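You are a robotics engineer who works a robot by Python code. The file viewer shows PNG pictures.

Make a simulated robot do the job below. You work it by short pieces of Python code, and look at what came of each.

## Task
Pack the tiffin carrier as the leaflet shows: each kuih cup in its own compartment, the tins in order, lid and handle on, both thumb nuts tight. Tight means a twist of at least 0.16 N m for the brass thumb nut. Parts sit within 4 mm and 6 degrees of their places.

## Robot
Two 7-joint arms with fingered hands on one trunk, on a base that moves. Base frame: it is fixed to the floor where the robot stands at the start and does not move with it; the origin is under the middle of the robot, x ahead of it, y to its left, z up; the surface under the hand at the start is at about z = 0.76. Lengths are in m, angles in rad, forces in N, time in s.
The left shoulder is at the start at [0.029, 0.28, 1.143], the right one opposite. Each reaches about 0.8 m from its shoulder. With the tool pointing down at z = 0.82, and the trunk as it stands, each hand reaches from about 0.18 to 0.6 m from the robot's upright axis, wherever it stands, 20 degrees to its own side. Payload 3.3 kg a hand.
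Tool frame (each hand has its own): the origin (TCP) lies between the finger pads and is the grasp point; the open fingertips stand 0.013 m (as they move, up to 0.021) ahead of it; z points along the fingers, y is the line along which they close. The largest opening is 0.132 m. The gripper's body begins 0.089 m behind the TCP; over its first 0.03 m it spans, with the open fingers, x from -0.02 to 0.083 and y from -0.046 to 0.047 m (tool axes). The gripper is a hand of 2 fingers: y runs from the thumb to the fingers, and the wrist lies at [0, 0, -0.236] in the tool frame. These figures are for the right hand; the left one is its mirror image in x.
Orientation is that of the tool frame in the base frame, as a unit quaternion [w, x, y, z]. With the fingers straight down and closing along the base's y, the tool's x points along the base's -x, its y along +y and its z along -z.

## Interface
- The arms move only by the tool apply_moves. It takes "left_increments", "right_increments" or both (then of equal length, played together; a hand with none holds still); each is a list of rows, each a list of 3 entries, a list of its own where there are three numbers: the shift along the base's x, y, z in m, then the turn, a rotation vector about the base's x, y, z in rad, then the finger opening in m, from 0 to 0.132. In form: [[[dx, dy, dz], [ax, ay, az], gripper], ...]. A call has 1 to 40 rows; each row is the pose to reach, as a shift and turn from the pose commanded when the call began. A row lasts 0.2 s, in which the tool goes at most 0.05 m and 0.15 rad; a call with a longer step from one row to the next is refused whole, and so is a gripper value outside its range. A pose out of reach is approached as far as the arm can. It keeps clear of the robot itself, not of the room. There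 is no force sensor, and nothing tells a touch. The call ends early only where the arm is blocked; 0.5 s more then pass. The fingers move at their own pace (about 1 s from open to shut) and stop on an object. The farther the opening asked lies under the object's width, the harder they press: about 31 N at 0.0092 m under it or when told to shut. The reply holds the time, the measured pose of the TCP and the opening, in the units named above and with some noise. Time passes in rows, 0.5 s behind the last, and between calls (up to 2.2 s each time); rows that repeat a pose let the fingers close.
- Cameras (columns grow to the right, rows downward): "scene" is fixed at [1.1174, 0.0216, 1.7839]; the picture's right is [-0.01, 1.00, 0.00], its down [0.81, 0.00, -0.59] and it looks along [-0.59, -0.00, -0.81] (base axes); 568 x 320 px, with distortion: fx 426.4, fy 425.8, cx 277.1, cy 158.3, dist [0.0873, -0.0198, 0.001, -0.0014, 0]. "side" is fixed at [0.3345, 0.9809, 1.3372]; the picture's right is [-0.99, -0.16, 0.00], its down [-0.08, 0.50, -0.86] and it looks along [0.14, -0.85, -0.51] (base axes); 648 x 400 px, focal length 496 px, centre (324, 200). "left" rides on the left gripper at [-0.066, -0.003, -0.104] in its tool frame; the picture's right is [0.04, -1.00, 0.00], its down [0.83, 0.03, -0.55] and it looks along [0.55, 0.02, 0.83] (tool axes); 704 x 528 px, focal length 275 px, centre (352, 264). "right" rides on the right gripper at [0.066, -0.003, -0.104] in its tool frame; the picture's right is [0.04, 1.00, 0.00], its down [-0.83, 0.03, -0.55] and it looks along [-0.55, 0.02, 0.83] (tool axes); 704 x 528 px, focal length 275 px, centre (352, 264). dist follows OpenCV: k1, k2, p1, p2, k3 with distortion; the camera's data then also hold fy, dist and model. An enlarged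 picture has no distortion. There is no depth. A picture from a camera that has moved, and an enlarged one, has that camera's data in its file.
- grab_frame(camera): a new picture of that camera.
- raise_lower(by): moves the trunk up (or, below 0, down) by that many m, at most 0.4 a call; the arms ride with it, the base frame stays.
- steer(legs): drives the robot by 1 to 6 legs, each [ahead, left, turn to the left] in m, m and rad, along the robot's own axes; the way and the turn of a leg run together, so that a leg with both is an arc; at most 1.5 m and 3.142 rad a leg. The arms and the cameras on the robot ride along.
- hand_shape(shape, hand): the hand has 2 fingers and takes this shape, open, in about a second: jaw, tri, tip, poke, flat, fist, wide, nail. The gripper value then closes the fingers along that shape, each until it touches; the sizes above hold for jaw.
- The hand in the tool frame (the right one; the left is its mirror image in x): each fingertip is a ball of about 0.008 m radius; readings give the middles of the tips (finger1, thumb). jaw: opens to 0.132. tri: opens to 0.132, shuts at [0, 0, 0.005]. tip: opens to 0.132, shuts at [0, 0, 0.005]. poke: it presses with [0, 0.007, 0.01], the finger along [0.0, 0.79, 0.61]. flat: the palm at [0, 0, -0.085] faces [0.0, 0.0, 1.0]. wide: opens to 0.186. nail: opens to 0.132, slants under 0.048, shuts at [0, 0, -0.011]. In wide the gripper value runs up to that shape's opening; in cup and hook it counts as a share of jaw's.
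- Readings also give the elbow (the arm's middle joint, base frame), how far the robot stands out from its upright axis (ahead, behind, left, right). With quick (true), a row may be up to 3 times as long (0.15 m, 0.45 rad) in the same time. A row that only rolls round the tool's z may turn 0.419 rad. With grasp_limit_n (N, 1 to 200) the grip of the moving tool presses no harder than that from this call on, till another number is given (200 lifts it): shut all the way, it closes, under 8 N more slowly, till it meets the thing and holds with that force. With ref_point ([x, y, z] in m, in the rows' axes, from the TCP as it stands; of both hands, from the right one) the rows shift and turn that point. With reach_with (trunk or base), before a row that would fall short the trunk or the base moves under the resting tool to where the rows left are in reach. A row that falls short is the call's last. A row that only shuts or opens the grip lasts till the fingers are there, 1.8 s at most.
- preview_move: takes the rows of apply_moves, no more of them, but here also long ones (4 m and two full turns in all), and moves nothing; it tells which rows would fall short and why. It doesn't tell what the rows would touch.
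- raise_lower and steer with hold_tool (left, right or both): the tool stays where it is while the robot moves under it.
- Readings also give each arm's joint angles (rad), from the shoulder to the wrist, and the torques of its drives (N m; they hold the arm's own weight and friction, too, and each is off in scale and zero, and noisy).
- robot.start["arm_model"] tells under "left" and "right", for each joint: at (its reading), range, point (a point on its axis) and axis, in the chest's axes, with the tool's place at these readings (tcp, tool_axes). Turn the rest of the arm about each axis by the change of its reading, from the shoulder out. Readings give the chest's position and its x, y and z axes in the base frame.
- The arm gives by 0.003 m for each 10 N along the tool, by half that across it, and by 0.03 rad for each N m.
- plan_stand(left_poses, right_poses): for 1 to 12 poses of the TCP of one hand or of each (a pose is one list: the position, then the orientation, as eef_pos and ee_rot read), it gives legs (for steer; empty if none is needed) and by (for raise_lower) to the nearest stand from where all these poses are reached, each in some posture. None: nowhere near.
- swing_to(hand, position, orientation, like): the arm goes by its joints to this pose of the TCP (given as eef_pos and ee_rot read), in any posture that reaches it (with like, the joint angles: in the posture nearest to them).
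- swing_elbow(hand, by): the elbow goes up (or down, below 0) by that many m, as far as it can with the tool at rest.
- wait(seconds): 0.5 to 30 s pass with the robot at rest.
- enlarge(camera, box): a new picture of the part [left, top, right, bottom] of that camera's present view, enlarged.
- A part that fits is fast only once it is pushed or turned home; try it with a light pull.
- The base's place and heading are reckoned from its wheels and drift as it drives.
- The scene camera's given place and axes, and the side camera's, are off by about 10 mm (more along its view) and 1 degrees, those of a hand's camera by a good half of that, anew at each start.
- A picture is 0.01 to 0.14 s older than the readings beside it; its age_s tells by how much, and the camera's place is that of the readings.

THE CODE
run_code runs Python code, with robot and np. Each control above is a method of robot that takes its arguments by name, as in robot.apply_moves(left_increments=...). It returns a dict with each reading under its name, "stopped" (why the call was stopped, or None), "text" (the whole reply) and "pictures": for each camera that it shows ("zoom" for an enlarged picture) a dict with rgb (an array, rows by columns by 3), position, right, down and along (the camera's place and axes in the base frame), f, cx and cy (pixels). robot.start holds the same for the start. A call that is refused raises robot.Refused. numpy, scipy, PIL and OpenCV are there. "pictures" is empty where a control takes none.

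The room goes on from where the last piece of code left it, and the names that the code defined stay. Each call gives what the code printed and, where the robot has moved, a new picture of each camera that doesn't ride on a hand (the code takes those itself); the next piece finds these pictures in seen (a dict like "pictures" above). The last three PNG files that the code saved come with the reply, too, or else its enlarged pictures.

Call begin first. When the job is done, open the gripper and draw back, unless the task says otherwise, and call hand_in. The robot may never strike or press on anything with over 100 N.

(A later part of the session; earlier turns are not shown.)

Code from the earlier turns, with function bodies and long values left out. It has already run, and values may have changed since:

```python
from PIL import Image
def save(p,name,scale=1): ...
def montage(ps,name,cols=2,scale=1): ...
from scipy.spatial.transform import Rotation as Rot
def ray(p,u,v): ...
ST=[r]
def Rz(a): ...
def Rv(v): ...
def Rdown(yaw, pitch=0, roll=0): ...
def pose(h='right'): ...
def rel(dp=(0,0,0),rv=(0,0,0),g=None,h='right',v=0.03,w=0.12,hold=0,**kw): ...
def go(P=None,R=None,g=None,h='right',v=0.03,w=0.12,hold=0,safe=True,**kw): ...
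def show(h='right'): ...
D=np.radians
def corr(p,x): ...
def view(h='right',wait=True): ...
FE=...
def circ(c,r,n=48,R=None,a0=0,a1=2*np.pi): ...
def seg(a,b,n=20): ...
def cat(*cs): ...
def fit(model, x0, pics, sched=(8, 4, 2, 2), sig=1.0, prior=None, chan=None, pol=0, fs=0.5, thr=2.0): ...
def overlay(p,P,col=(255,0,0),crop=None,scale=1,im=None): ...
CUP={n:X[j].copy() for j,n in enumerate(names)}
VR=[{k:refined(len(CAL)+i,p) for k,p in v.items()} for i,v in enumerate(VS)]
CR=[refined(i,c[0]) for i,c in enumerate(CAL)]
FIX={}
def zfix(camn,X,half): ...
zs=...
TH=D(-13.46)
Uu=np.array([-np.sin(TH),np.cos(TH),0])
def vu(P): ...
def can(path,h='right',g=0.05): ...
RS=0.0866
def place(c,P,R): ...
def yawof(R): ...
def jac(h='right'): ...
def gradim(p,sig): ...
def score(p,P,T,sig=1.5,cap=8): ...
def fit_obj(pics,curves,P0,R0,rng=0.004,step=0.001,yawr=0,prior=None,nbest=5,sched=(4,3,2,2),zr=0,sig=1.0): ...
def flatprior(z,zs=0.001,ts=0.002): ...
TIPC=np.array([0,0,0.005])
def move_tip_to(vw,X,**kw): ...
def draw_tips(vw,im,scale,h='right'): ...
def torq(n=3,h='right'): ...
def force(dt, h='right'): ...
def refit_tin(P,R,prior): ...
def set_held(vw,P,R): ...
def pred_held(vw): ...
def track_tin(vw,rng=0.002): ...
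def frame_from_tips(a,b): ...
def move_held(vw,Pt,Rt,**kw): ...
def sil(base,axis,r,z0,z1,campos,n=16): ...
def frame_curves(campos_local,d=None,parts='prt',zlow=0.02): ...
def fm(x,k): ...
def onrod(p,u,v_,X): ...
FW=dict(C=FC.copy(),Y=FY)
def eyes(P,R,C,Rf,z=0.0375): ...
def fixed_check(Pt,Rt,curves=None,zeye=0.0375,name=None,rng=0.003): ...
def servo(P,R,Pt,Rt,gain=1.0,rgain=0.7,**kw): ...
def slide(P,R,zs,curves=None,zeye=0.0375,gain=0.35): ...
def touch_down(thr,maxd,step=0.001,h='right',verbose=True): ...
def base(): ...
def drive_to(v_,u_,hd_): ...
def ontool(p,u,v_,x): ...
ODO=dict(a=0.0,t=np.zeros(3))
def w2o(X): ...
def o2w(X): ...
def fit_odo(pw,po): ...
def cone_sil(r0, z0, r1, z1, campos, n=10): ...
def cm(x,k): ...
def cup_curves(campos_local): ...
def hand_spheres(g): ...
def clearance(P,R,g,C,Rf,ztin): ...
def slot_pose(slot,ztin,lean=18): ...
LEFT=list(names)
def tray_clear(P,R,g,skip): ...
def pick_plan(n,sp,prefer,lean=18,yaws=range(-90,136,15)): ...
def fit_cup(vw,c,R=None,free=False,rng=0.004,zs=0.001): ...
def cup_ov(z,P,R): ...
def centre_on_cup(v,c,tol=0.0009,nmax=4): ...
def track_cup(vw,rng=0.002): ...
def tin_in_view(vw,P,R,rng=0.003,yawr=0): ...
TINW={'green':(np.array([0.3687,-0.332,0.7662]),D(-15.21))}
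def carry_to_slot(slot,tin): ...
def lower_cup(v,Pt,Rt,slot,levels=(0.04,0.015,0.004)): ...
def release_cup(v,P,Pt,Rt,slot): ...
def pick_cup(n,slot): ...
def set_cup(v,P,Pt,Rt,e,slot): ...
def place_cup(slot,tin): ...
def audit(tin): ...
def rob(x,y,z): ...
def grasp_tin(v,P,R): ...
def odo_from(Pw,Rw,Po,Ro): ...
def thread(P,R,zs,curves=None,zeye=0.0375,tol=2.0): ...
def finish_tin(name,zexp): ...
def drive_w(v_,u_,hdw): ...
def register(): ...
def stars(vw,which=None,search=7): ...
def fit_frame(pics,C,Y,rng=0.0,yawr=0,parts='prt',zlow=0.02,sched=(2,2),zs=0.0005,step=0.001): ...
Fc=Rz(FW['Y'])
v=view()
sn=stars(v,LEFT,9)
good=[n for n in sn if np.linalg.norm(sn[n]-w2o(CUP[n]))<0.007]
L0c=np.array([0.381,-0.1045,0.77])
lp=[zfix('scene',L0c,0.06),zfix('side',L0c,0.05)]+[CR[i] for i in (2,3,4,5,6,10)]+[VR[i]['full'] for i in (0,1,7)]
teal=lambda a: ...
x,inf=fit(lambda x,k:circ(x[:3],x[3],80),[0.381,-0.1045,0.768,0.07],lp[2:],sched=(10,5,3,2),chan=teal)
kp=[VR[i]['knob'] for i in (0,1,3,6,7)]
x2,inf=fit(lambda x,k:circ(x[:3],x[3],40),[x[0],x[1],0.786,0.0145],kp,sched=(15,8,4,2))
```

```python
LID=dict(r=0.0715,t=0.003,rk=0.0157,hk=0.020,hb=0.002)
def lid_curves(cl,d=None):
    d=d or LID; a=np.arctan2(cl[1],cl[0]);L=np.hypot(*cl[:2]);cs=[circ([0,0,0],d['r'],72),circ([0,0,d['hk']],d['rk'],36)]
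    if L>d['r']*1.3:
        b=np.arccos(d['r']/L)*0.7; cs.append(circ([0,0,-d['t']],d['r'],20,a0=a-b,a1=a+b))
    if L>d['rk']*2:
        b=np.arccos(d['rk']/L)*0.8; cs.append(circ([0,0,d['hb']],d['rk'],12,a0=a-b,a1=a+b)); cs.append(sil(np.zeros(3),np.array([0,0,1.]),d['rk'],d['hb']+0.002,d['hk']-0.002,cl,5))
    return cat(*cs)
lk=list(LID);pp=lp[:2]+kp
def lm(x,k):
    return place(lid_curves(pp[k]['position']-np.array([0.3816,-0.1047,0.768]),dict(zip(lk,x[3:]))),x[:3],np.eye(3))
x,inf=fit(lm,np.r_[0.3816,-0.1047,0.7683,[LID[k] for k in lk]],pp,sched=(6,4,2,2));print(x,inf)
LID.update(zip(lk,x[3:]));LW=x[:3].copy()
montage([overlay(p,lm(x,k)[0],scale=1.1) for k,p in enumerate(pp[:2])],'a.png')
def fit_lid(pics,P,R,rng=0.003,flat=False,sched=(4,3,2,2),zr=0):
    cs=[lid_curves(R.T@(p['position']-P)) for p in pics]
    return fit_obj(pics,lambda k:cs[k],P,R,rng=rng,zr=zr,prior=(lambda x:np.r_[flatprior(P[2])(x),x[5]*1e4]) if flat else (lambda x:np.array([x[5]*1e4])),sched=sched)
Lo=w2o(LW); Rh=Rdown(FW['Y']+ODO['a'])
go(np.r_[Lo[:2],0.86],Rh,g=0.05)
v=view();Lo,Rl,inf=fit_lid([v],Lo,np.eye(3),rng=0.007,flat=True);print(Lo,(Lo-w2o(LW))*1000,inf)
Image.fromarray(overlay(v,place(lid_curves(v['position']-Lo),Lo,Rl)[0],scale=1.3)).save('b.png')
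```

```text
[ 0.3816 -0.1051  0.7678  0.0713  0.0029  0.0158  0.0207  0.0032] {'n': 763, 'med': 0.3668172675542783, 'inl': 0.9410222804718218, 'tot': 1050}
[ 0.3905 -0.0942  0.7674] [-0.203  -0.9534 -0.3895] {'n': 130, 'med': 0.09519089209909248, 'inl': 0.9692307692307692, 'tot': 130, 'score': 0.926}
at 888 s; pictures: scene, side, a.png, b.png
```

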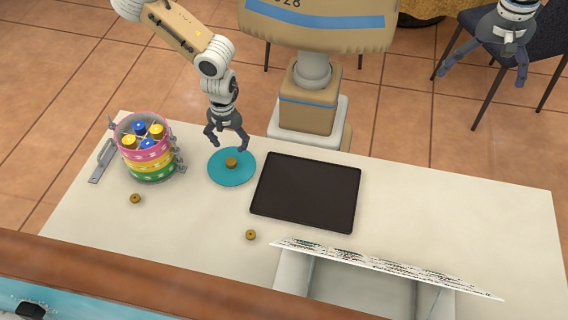

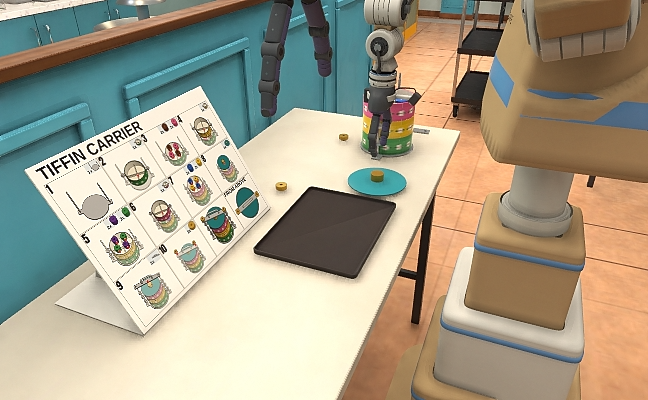

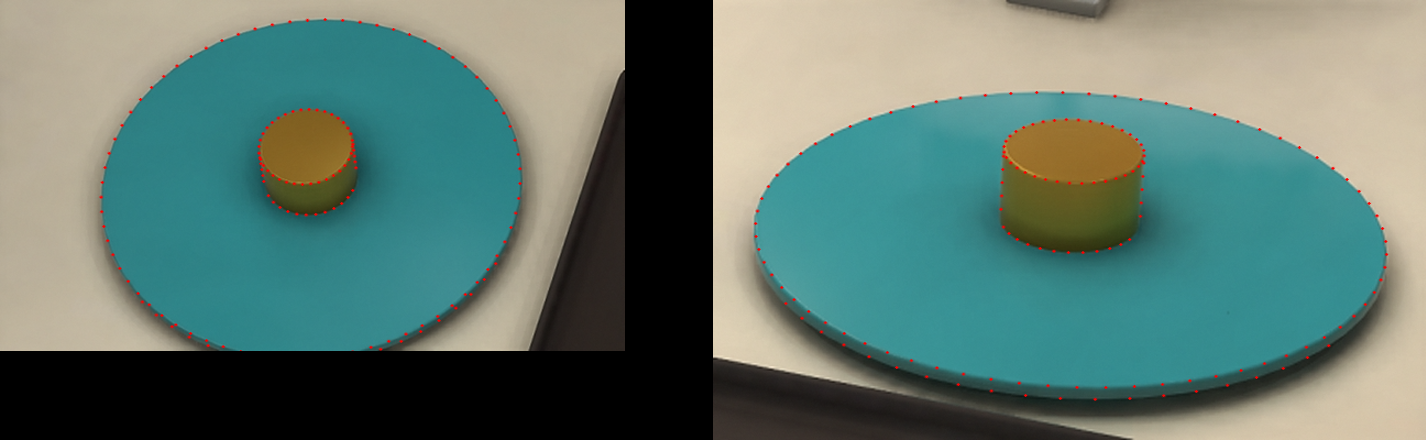

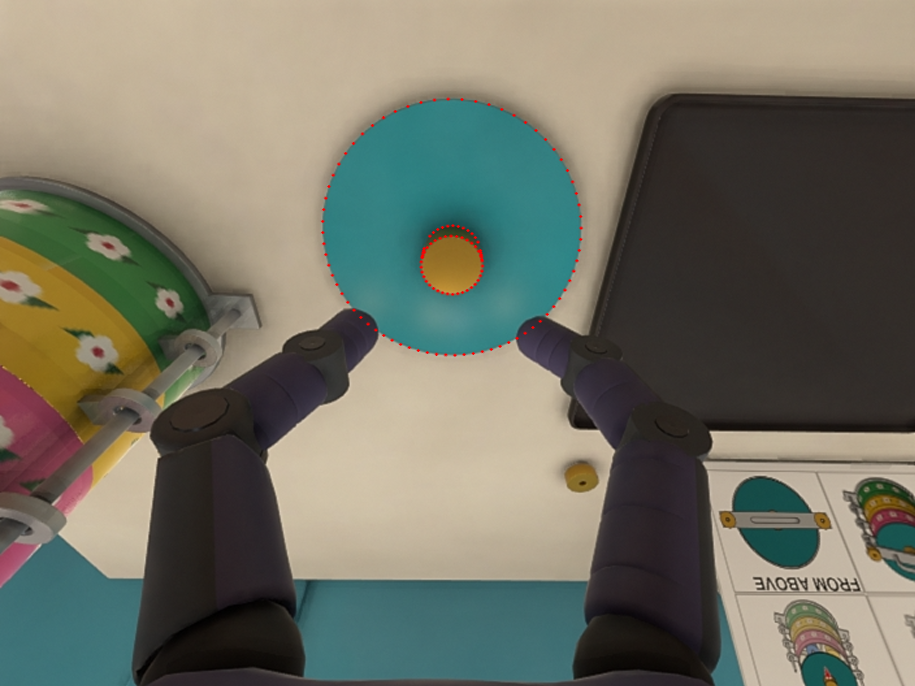

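```python
def centre_on(v,P,fitf,off,tol=0.0007,nmax=5,vel=0.012):
    for i in range(nmax):
        e=P+np.array(off)-(v['P']+v['R']@TIPC)
        if i>0 and np.linalg.norm(e[:2])<tol and abs(e[2])<0.0009: break
        rel(e*(1.0 if i==0 else 0.75 if i==1 else 0.5),v=vel); v=view();P,R,inf=fitf(v,P)
        print(' e',((P+np.array(off)-(v['P']+v['R']@TIPC))*1000).round(1),inf['score'])
    return v,P
fl=lambda v,P:fit_lid([v],P,np.eye(3),flat=True)
move_tip_to(v,Lo+[0,0,0.025],v=0.015); v=view();Lo,Rl,inf=fl(v,Lo)
v,Lo=centre_on(v,Lo,fl,[0,0,0.0137],vel=0.005)
set_held(v,Lo,np.eye(3)); T0=torq(2)
r=rel(g=0.0,hold=4,grasp_limit_n=20); print(r['right_gripper_width'],r['right_fingertips'])
def track_lid(vw,rng=0.002):
    P,R=pred_held(vw);Pn,Rn_,inf=fit_lid([vw],P,R,rng=rng);set_held(vw,Pn,Rn_)
    print(' lid',Pn,'tilt',np.degrees(Rn_[:2,2]).round(2),'moved',(vw['R'].T@(Pn-P)*1000).round(1),inf['score']);return Pn,Rn_
v=view();track_lid(v)
rel([0,0,0.012],v=0.004);v=view();P,R=track_lid(v);print(force(torq(2)-T0))
Image.fromarray(overlay(v,place(lid_curves(R.T@(v['position']-P)),P,R)[0],scale=1.3)).save('b.png')
```

```text
e [ 0.2 -0.3  0.8] 0.899
0.0276 [[-0.0001, 0.0214, 0.0053], [-0.0002, -0.0217, 0.0046]]
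 lid [ 0.3907 -0.0938  0.7672] tilt [ 0.13 -0.02] moved [ 0.   0.2 -0.2] 0.907
 lid [ 0.3903 -0.0942  0.7811] tilt [ 0.24 -0.03] moved [ 0. -0.  0.] 0.909
[ 0.0469 -0.1242 -1.5134]
at 897 s; pictures: scene, side, b.png
```

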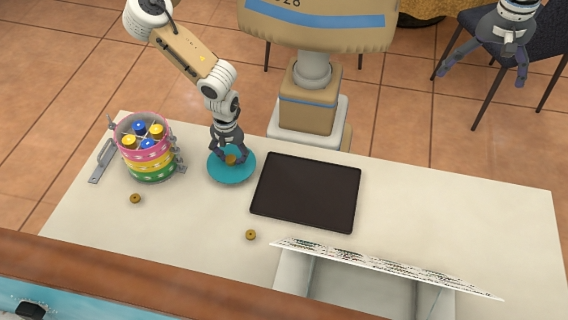

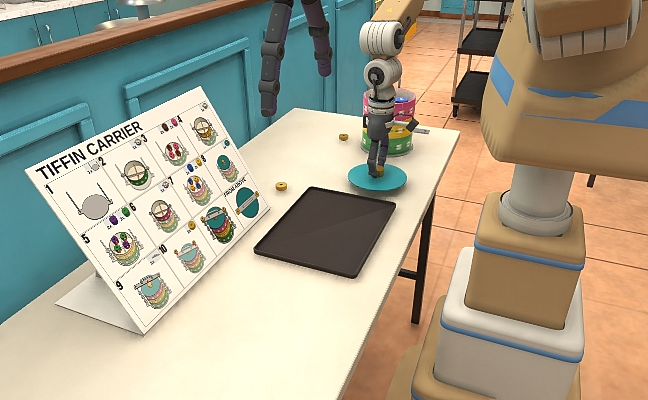

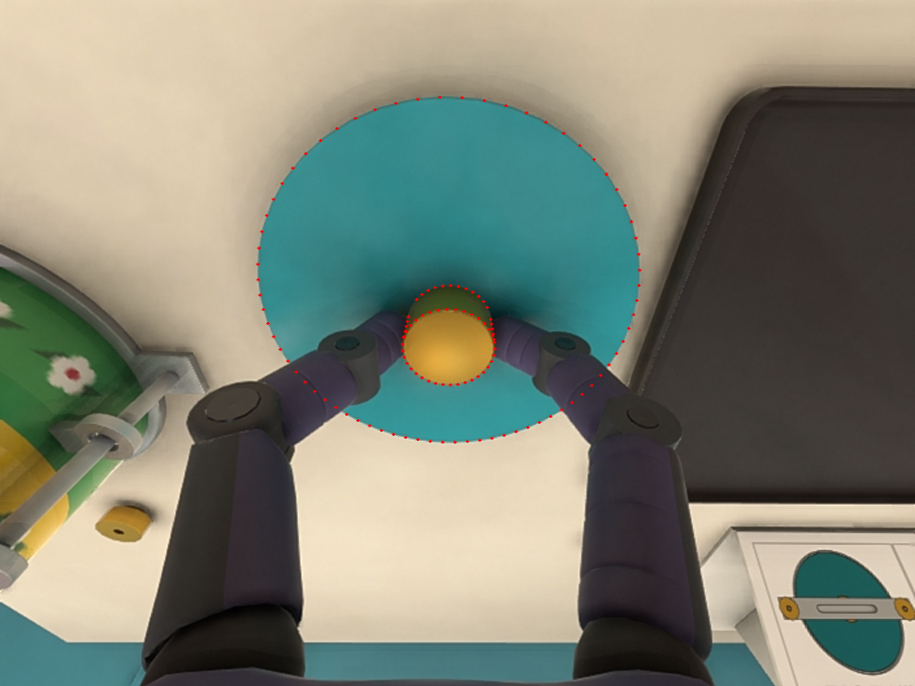

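```python
go(np.r_[pose()[0][:2],0.99],v=0.02); v=view();P,R=track_lid(v)
TP=TINW['pink'][0]
def level(R): return Rot.align_vectors([[0,0,1]],[R[:,2]])[0].as_matrix()@R
move_held(v,w2o(np.r_[TP[:2],0.968]),level(R),v=0.02); v=view();P,R=track_lid(v)
def lid_check(Pw,Rw,name='a.png',rng=0.003):
    ps=[zfix('scene',np.r_[TP[:2],0.915],0.07),zfix('side',np.r_[TP[:2],0.915],0.06)]
    P,R,inf=fit_lid(ps,Pw,Rw,rng=rng,sched=(3,2,2))
    print(' fixed lid',P,'tilt',np.degrees(R[:2,2]).round(2),'off mm',((P-TP)*1000).round(1)[:2],inf['score'])
    montage([overlay(p,place(lid_curves(R.T@(p['position']-P)),P,R)[0],scale=1.4) for p in ps],name);return P,R
Pw,Rw=lid_check(o2w(P),R,rng=0.005)
servo(Pw,Rw,np.r_[TP[:2],0.926],level(Rw),gain=0.8,v=0.01)
v=view();P,R=track_lid(v);Pw,Rw=lid_check(np.r_[TP[:2],0.926],R,rng=0.004)
save(v,'b.png')
```

```text
lid [ 0.3914 -0.0943  0.9696] tilt [ 0.34 -0.17] moved [ 0.   0.  -0.1] 0.908
 lid [ 0.3834 -0.3221  0.9678] tilt [-0.12  0.08] moved [-0.1 -0.1  0.1] 0.901
 fixed lid [ 0.3695 -0.3314  0.9685] tilt [-0.31  0.27] off mm [0.2 0.9] 0.646
 lid [ 0.3835 -0.3222  0.9269] tilt [ 0.15 -0.23] moved [-0.  0. -0.] 0.914
 fixed lid [ 0.3689 -0.3317  0.9273] tilt [-0.07 -0.13] off mm [-0.4  0.6] 0.825
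at 907 s; pictures: scene, side, a.png, b.png
```

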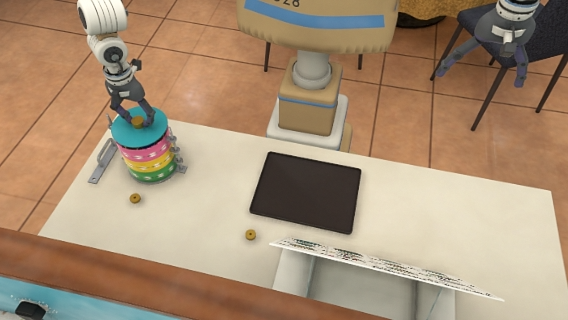

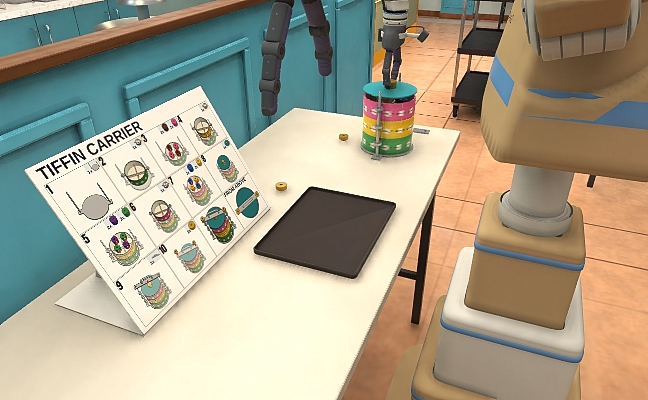

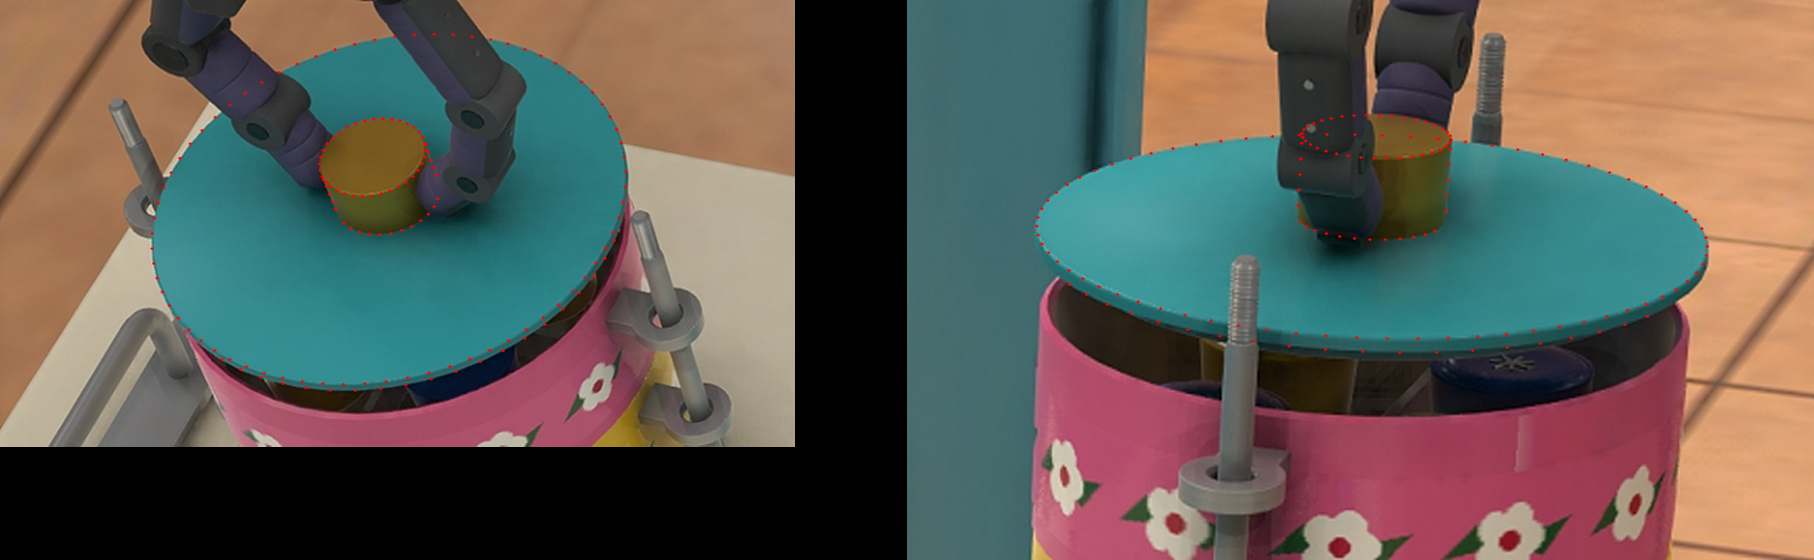

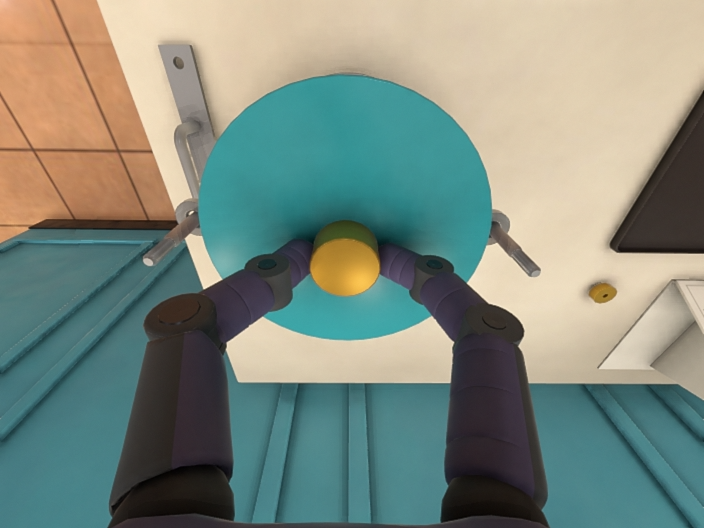

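```python
servo(Pw,Rw,np.r_[TP[:2],0.920],level(Rw),gain=0.5,rgain=0.3,v=0.004)
T0=torq();Pw,Rw=lid_check(np.r_[TP[:2],0.920],Rw)
for i in range(14):
    d=(TP-Pw)*0.3;d[2]=-0.001; rel(d); F=force(torq(2)-T0);print('F',F.round(1),end='');Pw,Rw=lid_check(Pw-[0,0,0.0008],Rw,rng=0.002)
    if F[2]>3: break
```

```text
fixed lid [ 0.3683 -0.3321  0.9198] tilt [-0.07 -0.11] off mm [-1.   0.2] 0.828
F [ 0.   0.  -0.6] fixed lid [ 0.3687 -0.3321  0.9192] tilt [-0.08 -0.11] off mm [-0.6  0.2] 0.828
F [-0.   0.1 -0.3] fixed lid [ 0.3689 -0.3322  0.9176] tilt [-0.08 -0.12] off mm [-0.4  0.1] 0.826
F [ 0.   0.1 -0.1] fixed lid [ 0.369  -0.3317  0.9168] tilt [-0.08 -0.13] off mm [-0.3  0.6] 0.828
F [ 0.   0.  -0.1] fixed lid [ 0.3692 -0.3322  0.916 ] tilt [-0.08 -0.12] off mm [-0.1  0.1] 0.83
F [-0.   0.1 -0.1] fixed lid [ 0.3694 -0.3321  0.9143] tilt [-0.06 -0.13] off mm [0.1 0.2] 0.827
F [ 0.   0.1 -0.2] fixed lid [ 0.3694 -0.3321  0.9143] tilt [-0.07 -0.13] off mm [0.1 0.2] 0.827
F [ 0.   0.1 -0.4] fixed lid [ 0.3695 -0.3326  0.9125] tilt [-0.09 -0.13] off mm [ 0.2 -0.3] 0.829
F [-0.1 -0.1  0.2] fixed lid [ 0.3696 -0.3318  0.9113] tilt [-0.01  0.04] off mm [0.3 0.5] 0.82
F [-0.1  0.3  1.7] fixed lid [ 0.3697 -0.3321  0.9111] tilt [-0.02  0.11] off mm [0.4 0.2] 0.823
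F [-0.   0.4  2.1] fixed lid [ 0.3697 -0.3321  0.9111] tilt [-0.02  0.11] off mm [0.4 0.2] 0.822
F [-0.6  0.4  4.9] fixed lid [ 0.3698 -0.3321  0.9111] tilt [-0.01  0.12] off mm [0.5 0.2] 0.822
at 925 s; pictures: scene, side, a.png
```

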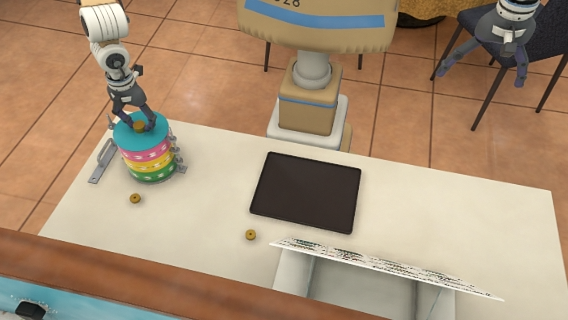

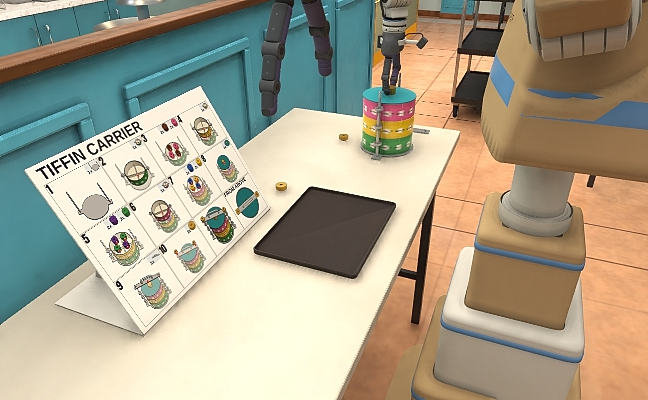

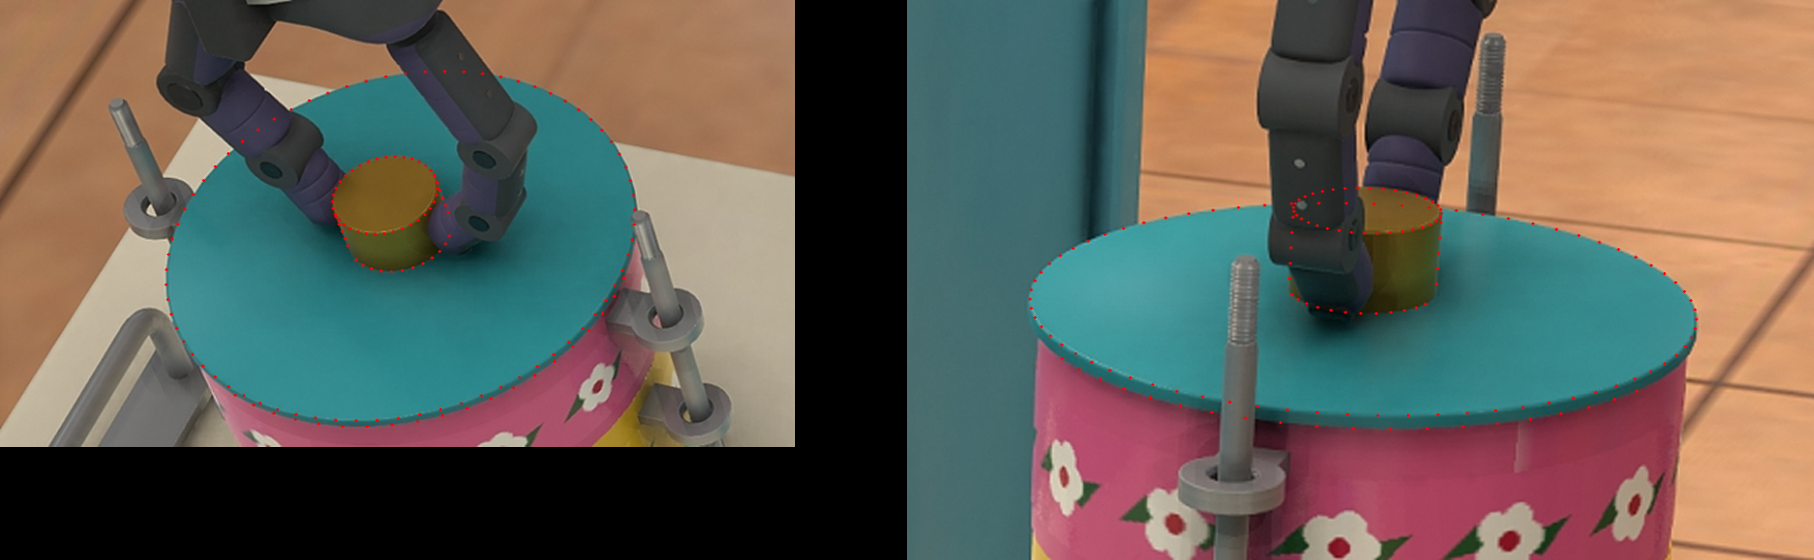

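```python
rel([0,0,-0.002]);F=force(torq(2)-T0);print(F);Pw,Rw=lid_check(Pw,Rw,rng=0.002)
rel([0,0,0.0035]); rel(g=0.046,hold=3); rel([0,0,0.07],v=0.015)
Pw,Rw=lid_check(Pw,Rw,rng=0.002); LIDW=Pw.copy()
HC=(FE['h1']+FE['h2'])/2; HY=np.arctan2(*(FE['h2']-FE['h1'])[1::-1])-np.pi/2; print(HC,np.degrees(HY),vu(HC))
# earlier views of the handle
ims=[]
for p in [zs['side'][1],zs['scene'][1]]: pass
ps=[corr(zs['side'][1],FIX['side']),corr(zs['scene'][1],FIX['scene'])]
def onplane(p,u,v_,P0,n):
    o,d=ray(p,u,v_);return o+d*((P0-o)@n)/(d@n)
Rhd=Rz(HY)
for nm,uv in {'bar top':(1228,261),'bar bottom':(1228,274),'legL outer':(1163,300),'legL inner':(1176,300),'legR outer':(1293,310),'legR inner':(1280,310)}.items():
    X=onplane(ps[0],uv[0]/1.2-648,uv[1]/1.2,HC,Rhd[:,0]);print(nm,Rhd.T@(X-HC))
```

```text
[-1.6976 -0.13   10.5234]
 fixed lid [ 0.3698 -0.3321  0.9111] tilt [-0.01  0.14] off mm [0.5 0.2] 0.824
 fixed lid [ 0.3699 -0.333   0.9112] tilt [-0.02  0.12] off mm [ 0.6 -0.7] 0.939
[ 0.3434 -0.4692  0.7647] -102.80162863028951 [ 0.4432 -0.3763]
bar top [-0.      0.0019  0.0433]
bar bottom [-0.      0.0013  0.0342]
legL outer [-0.      0.0448  0.0097]
legL inner [0.     0.0358 0.011 ]
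legR outer [-0.     -0.0445  0.0151]
legR inner [ 0.     -0.0358  0.0139]
at 930 s; pictures: scene, side, a.png
```

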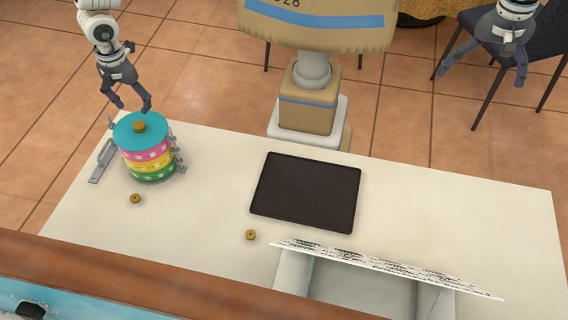

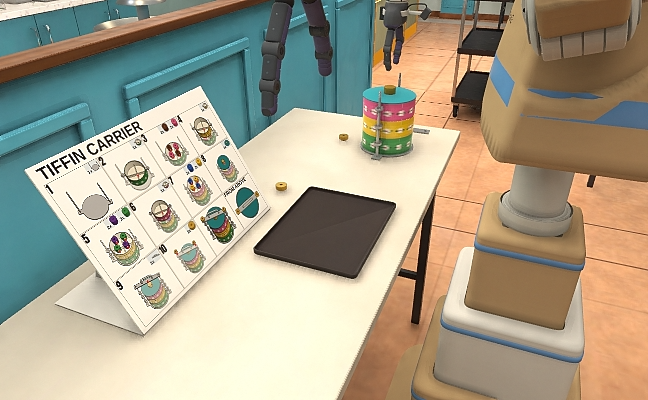

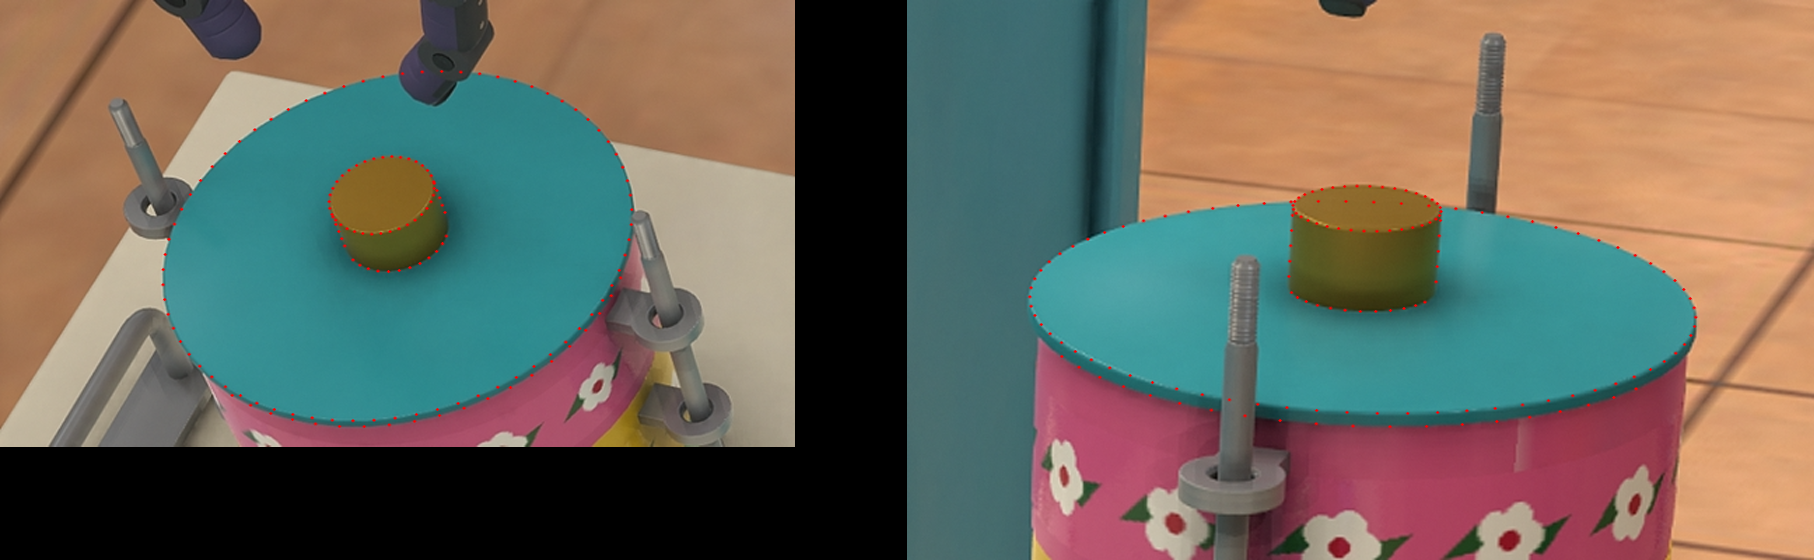

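```python
HD=dict(w=0.012,l=0.0986,rh=0.0043,zb=0.0388,rb=0.0045,yl=0.040)
def handle_curves(cl,d=None):
    d=d or HD;cs=[]
    for s in (1,-1):
        cs.append(circ([0,s*RS,0],d['rh'],20))
        cs.append(seg([-d['w']+0.002,s*d['l'],0],[d['w']-0.002,s*d['l'],0],7))
        for t in (1,-1): cs.append(seg([t*d['w'],s*0.048,0],[t*d['w'],s*(d['l']-0.002),0],12))
        cs.append(sil(np.array([0,s*d['yl'],0]),np.array([0,0,1.]),d['rb'],0.005,0.026,cl,6))
    cs.append(sil(np.array([0,0,d['zb']]),np.array([0,1.,0]),d['rb'],-0.027,0.027,cl,12))
    return cat(*cs)
hk=list(HD); HY=D(-102.8016); Rhd=Rz(HY)
pp=[vv[k] for vv in VR for k in ['h1','h2','baseA'] if k in vv]+ps
hm=lambda x,k:place(handle_curves(Rhd.T@(pp[k]['position']-HC),dict(zip(hk,x))),HC,Rhd)
x,inf=fit(hm,[HD[k] for k in hk],pp,sched=(6,3,2,2));print(dict(zip(hk,x.round(4))),inf);HD.update(zip(hk,x))
montage([overlay(pp[k],hm(x,k)[0]) for k in (9,10,-2,-1)],'a.png')
def stack_clear(P,R,g):
    C=w2o(FW['C']);Rf=Rz(FW['Y']+ODO['a']);S=hand_spheres(g);X=(S[:,:3]@R.T+P-C)@Rf;r=S[:,3]
    dr=min((np.sqrt(X[:,0]**2+(X[:,1]-s*RS)**2+np.clip(X[:,2]-0.1863,0,None)**2)-r-0.0035).min() for s in (1,-1))
    de=min((np.hypot(np.clip(np.hypot(X[:,0],X[:,1]-s*RS)-0.011,0,None),np.clip(X[:,2]-0.142,0,None))-r).min() for s in (1,-1))
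    dt=(np.hypot(np.clip(np.hypot(X[:,0],X[:,1])-0.0715,0,None),np.clip(X[:,2]-0.154,0,None))-r).min()
    return np.round([dr,de,dt],4)
Rh=Rdown(HY+np.pi+ODO['a'],D(14)); Pg=w2o(HC)+[0,0,0.022]-Rh@TIPC
print(np.degrees(yawof(Rh)),np.min([stack_clear(Pg+[0,0,dz],Rh,0.108) for dz in np.arange(0,0.2,0.005)],0))
```

```text
{'w': np.float64(0.0129), 'l': np.float64(0.0986), 'rh': np.float64(0.0043), 'zb': np.float64(0.0351), 'rb': np.float64(0.0045), 'yl': np.float64(0.0398)} {'n': 1427, 'med': 0.3591068086318982, 'inl': 0.8962859145059565, 'tot': 3900}
78.63400804456803 [0.0357 0.0282 0.0535]
at 930 s; pictures: a.png
```

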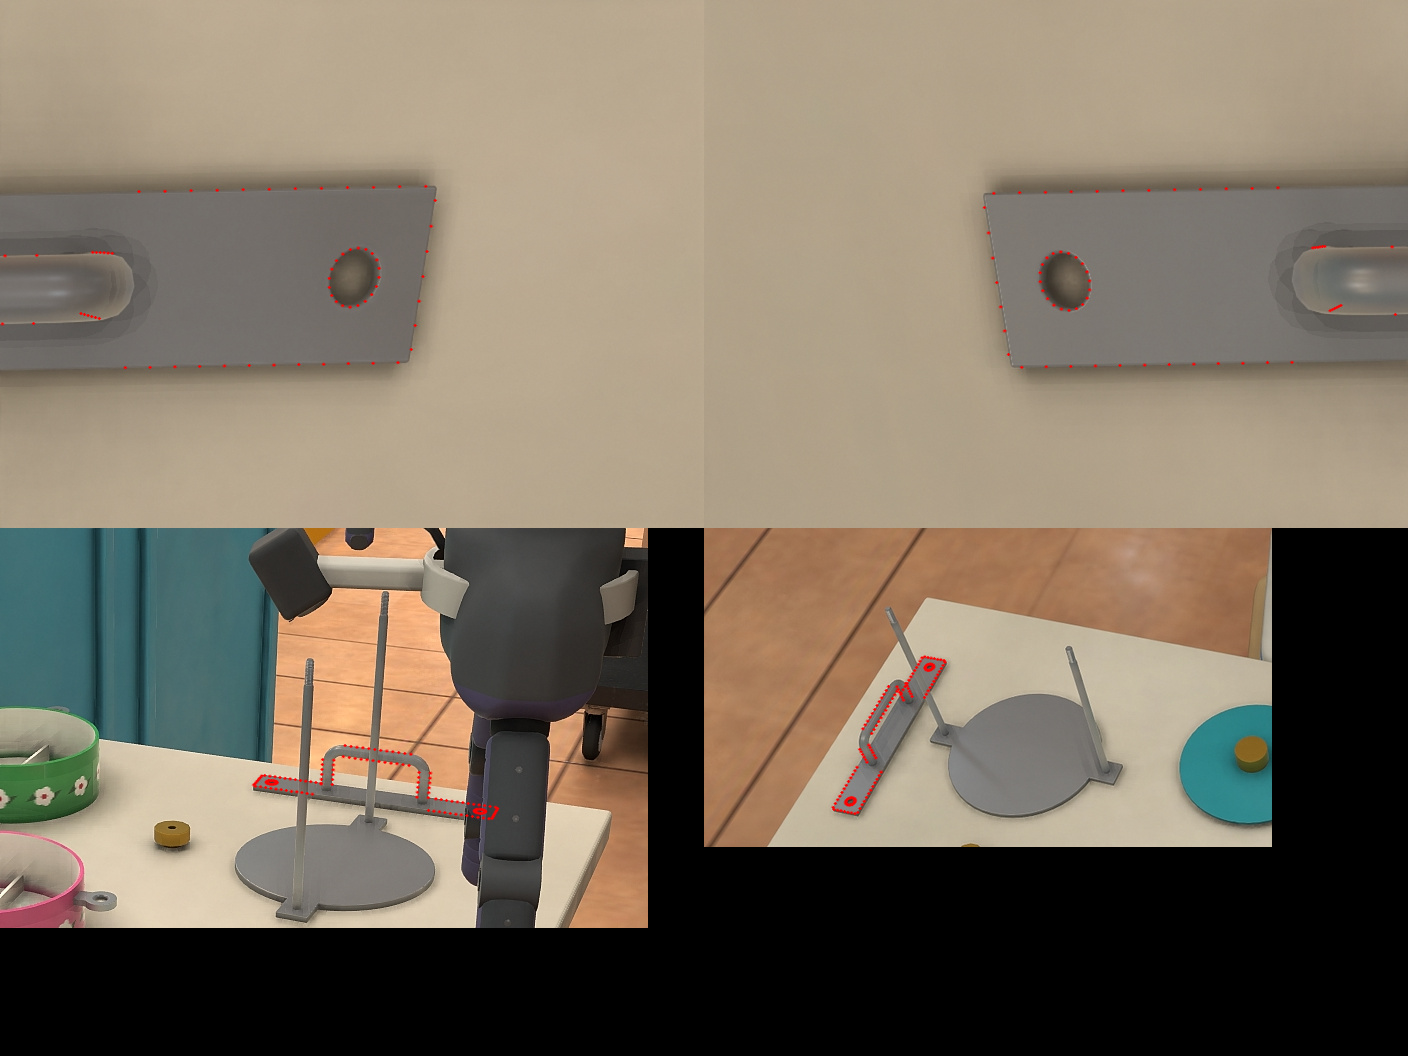

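```python
go(rob(0.39,-0.36,1.04),None)
drive_w(0.04,0.07,TH)
def fit_handle(pics,P,R,rng=0.003,flat=False,yawr=0,sched=(3,2,2)):
    cs=[handle_curves(R.T@(p['position']-P)) for p in pics]
    return fit_obj(pics,lambda k:cs[k],P,R,rng=rng,yawr=yawr,prior=flatprior(P[2]) if flat else None,sched=sched)
Rh=Rdown(HY+np.pi+ODO['a'],D(14)); Ho=w2o(HC); Pg=Ho+[0,0,0.019]-Rh@TIPC
print(can([(np.r_[Pg[:2],1.02],Rh),(Pg,Rh),(np.r_[Pg[:2],1.0],Rh)]))
go(np.r_[Pg[:2]-0.01*Uu[:2],1.02],Rh,g=0.106); go(Pg+[0,0,0.09]-0.005*Uu,Rh)
v=view();Ho,Ro,inf=fit_handle([v],Ho,Rz(HY+np.pi+ODO['a']),rng=0.006,flat=True,yawr=D(1));print(Ho,(Ho-w2o(HC))*1000,np.degrees(yawof(Ro)),inf)
Image.fromarray(overlay(v,place(handle_curves(Ro.T@(v['position']-Ho)),Ho,Ro)[0],scale=1.5)).save('a.png');show()
```

```text
base v,u [0.0379 0.0774] hd -11.63
every row is in reach
[ 0.3608 -0.4602  0.7653] [-0.8606 -2.0064  0.6167] 78.72493805921509 {'n': 148, 'med': 0.1400474452326953, 'inl': 0.972972972972973, 'tot': 150, 'score': 0.807}
right t 938.2 p [ 0.3565 -0.4615  0.881 ] yaw 78.63 z [ 0.049   0.2377 -0.9701] g 0.1043 q [1.747, 0.967, -2.234, 1.264, -0.998, 0.473, -1.222]
at 938 s; pictures: scene, side, a.png
```

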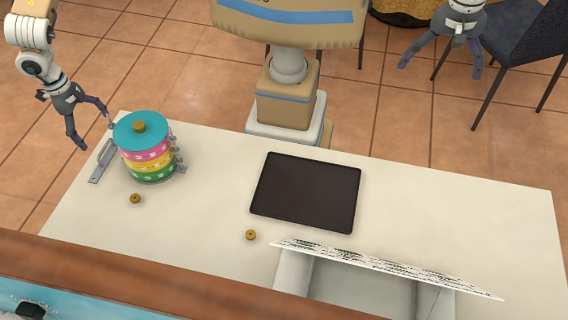

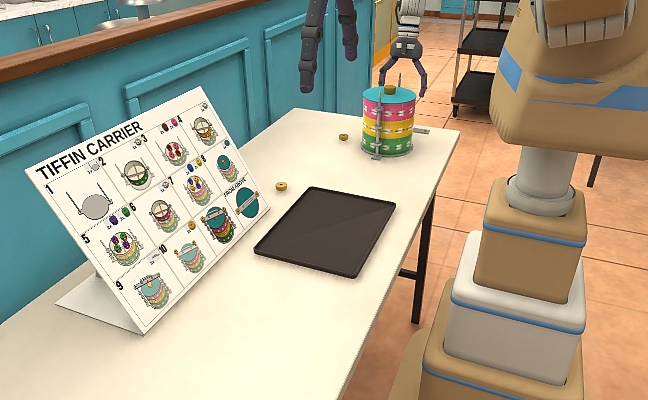

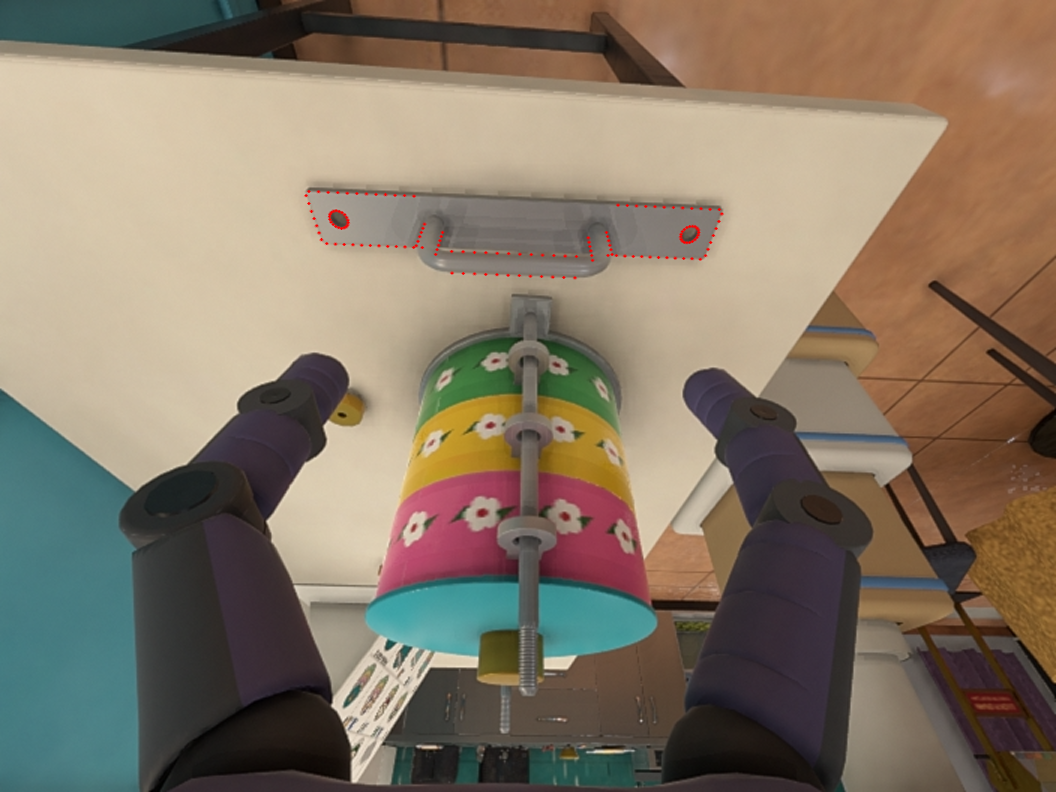

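```python
RH_=[Ro]
def fh(v,P):
    P,R,inf=fit_handle([v],P,Rz(yawof(RH_[0])),flat=True);RH_[0]=R;return P,R,inf
move_tip_to(v,Ho+[0,0,0.04],v=0.015); v=view();Ho,Ro,inf=fh(v,Ho)
rel(rv=[0,0,yawof(Ro)-yawof(v['R'])])
v,Ho=centre_on(v,Ho,fh,[0,0,0.019],tol=0.0006,nmax=6,vel=0.007)
Ro=RH_[0];print('yaw diff',np.degrees(yawof(Ro)-yawof(v['R'])),ST[0]['right_fingertips'])
set_held(v,Ho,Ro);T0=torq(2)
r=rel(g=0.0,hold=5,grasp_limit_n=15); print(r['right_gripper_width'],r['right_fingertips'])
def track_handle(vw,rng=0.002):
    P,R=pred_held(vw);Pn,Rn_,inf=fit_handle([vw],P,R,rng=rng);set_held(vw,Pn,Rn_)
    print(' handle',Pn,'yaw %.2f'%np.degrees(yawof(Rn_)),'tilt',np.degrees(Rn_[:2,2]).round(2),'moved',(vw['R'].T@(Pn-P)*1000).round(1),np.degrees(Rot.from_matrix(R.T@Rn_).as_rotvec()).round(1),inf['score']);return Pn,Rn_
v=view();track_handle(v)
rel([0,0,0.012],v=0.004);v=view();P,R=track_handle(v);print(force(torq(2)-T0))
Image.fromarray(overlay(v,place(handle_curves(R.T@(v['position']-P)),P,R)[0],scale=1.5)).save('a.png')
```

```text
e [-2.2 -0.5 -0. ] 0.809
 e [-0.3 -0.6  0.6] 0.817
 e [ 0.1 -0.5  0.1] 0.818
yaw diff 0.08771400029672136 [[0.0003, 0.0612, 0.0042], [0.0004, -0.0614, 0.005]]
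0.0804 [[0.0001, 0.0479, 0.0049], [-0.0005, -0.0498, 0.0046]]
 handle [ 0.3625 -0.4608  0.7643] yaw 78.71 tilt [0.02 0.3 ] moved [ 0.3 -0.7 -0. ] [0.  0.3 0.1] 0.835
 handle [ 0.3608 -0.4618  0.7761] yaw 78.69 tilt [-0.01  0.55] moved [0.  0.3 0.4] [-0.2  0.2 -0.1] 0.733
[-0.2349 -0.1766 -1.7804]
at 951 s; pictures: scene, side, a.png
```

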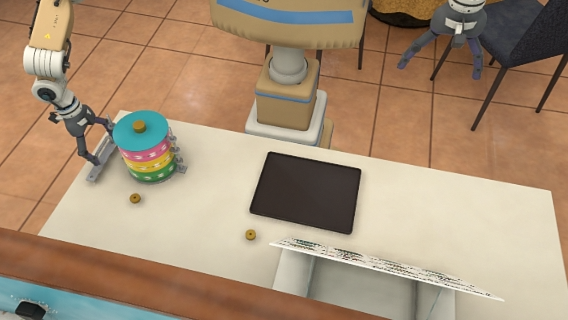

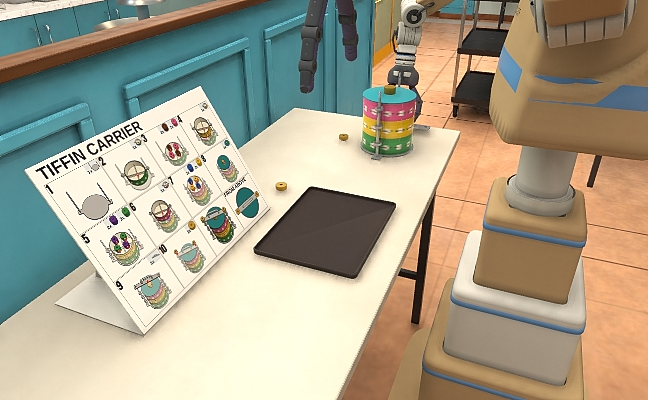

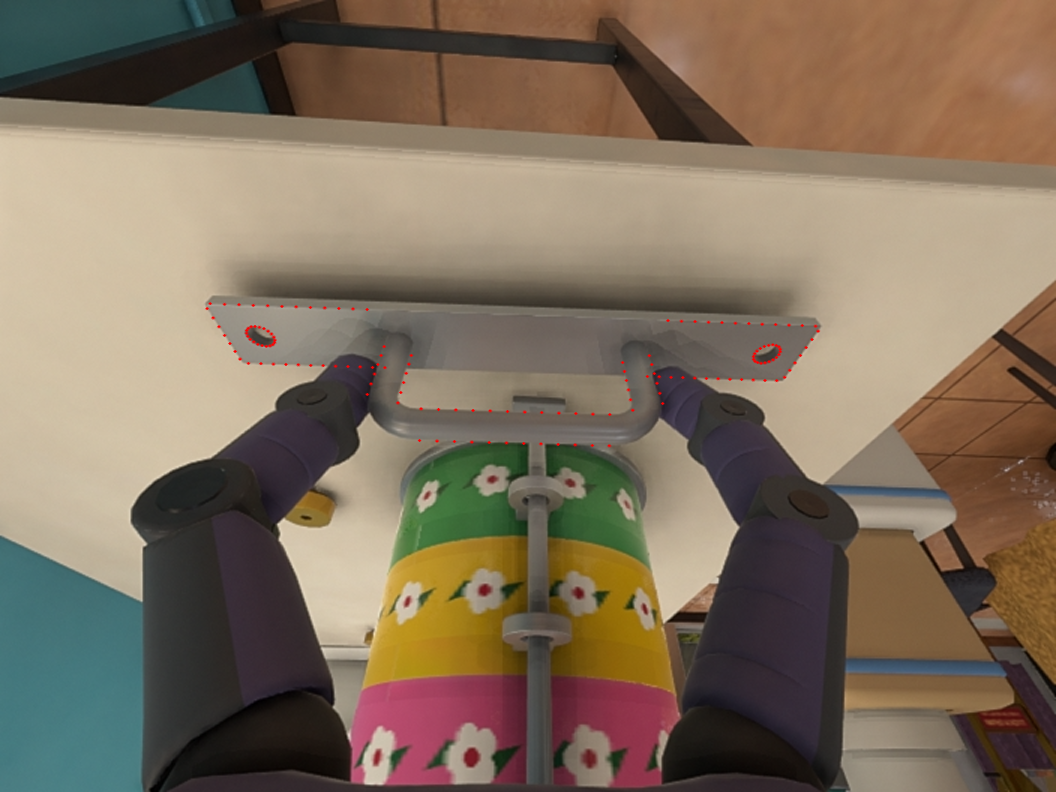

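```python
go(pose()[0]-0.008*Uu+[0,0,0.03],v=0.01); go(np.r_[pose()[0][:2],1.0],v=0.02)
v=view();P,R=track_handle(v)
move_held(v,w2o(np.r_[FW['C'][:2],0.975]),Rz(FW['Y']+ODO['a']),v=0.015,w=0.1)
v=view();P,R=track_handle(v)
def handle_check(Pw,Rw,name='a.png',rng=0.003):
    ps=[zfix('scene',np.r_[FW['C'][:2],0.945],0.065),zfix('side',np.r_[FW['C'][:2],0.945],0.05)]
    P,R,inf=fit_handle(ps,Pw,Rw,rng=rng,sched=(3,2,2))
    print(' fixed handle',P,'yaw %.2f'%np.degrees(yawof(R)),'tilt',np.degrees(R[:2,2]).round(2),'holes mm',eyes(P,R,FW['C'],Fc,-0.002).ravel().round(1),inf['score'])
    montage([overlay(p,place(frame_curves(Fc.T@(p['position']-FW['C']),None,'t'),FW['C'],Fc)[0],(0,0,255),scale=1.4,im=overlay(p,place(handle_curves(R.T@(p['position']-P)),P,R)[0],scale=1.4)) for p in ps],name);return P,R
Pw,Rw=handle_check(o2w(P),Rz(-ODO['a'])@R,rng=0.005)
servo(Pw,Rw,np.r_[FW['C'][:2],0.959],Fc,gain=0.8,v=0.006)
v=view();P,R=track_handle(v);Pw,Rw=handle_check(np.r_[FW['C'][:2],0.959],Fc,rng=0.004)
Image.fromarray(overlay(v,place(handle_curves(R.T@(v['position']-P)),P,R)[0],scale=1.5)).save('b.png')
```

```text
handle [ 0.3602 -0.4709  0.9782] yaw 79.26 tilt [-0.08  0.15] moved [ 0.8 -0.5 -0. ] [ 0.1 -0.4  0.7] 0.735
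 handle [ 0.3824 -0.317   0.9725] yaw -13.22 tilt [0.16 0.14] moved [0.1 0.1 0.3] [-0.1  0.   0.1] 0.882
 fixed handle [ 0.3668 -0.3269  0.973 ] yaw -14.66 tilt [-0.06  0.15] holes mm [ -2.4   3.5 210.5  -3.8   3.5 210.1] 0.707
 handle [ 0.3852 -0.3218  0.958 ] yaw -13.75 tilt [0.2  0.13] moved [ 0. -0. -0.] [-0.  0.  0.] 0.879
 fixed handle [ 0.3691 -0.331   0.9581] yaw -15.14 tilt [0.08 0.1 ] holes mm [  0.1   0.1 195.6   0.2   0.1 195.2] 0.761
at 961 s; pictures: scene, side, a.png, b.png
```

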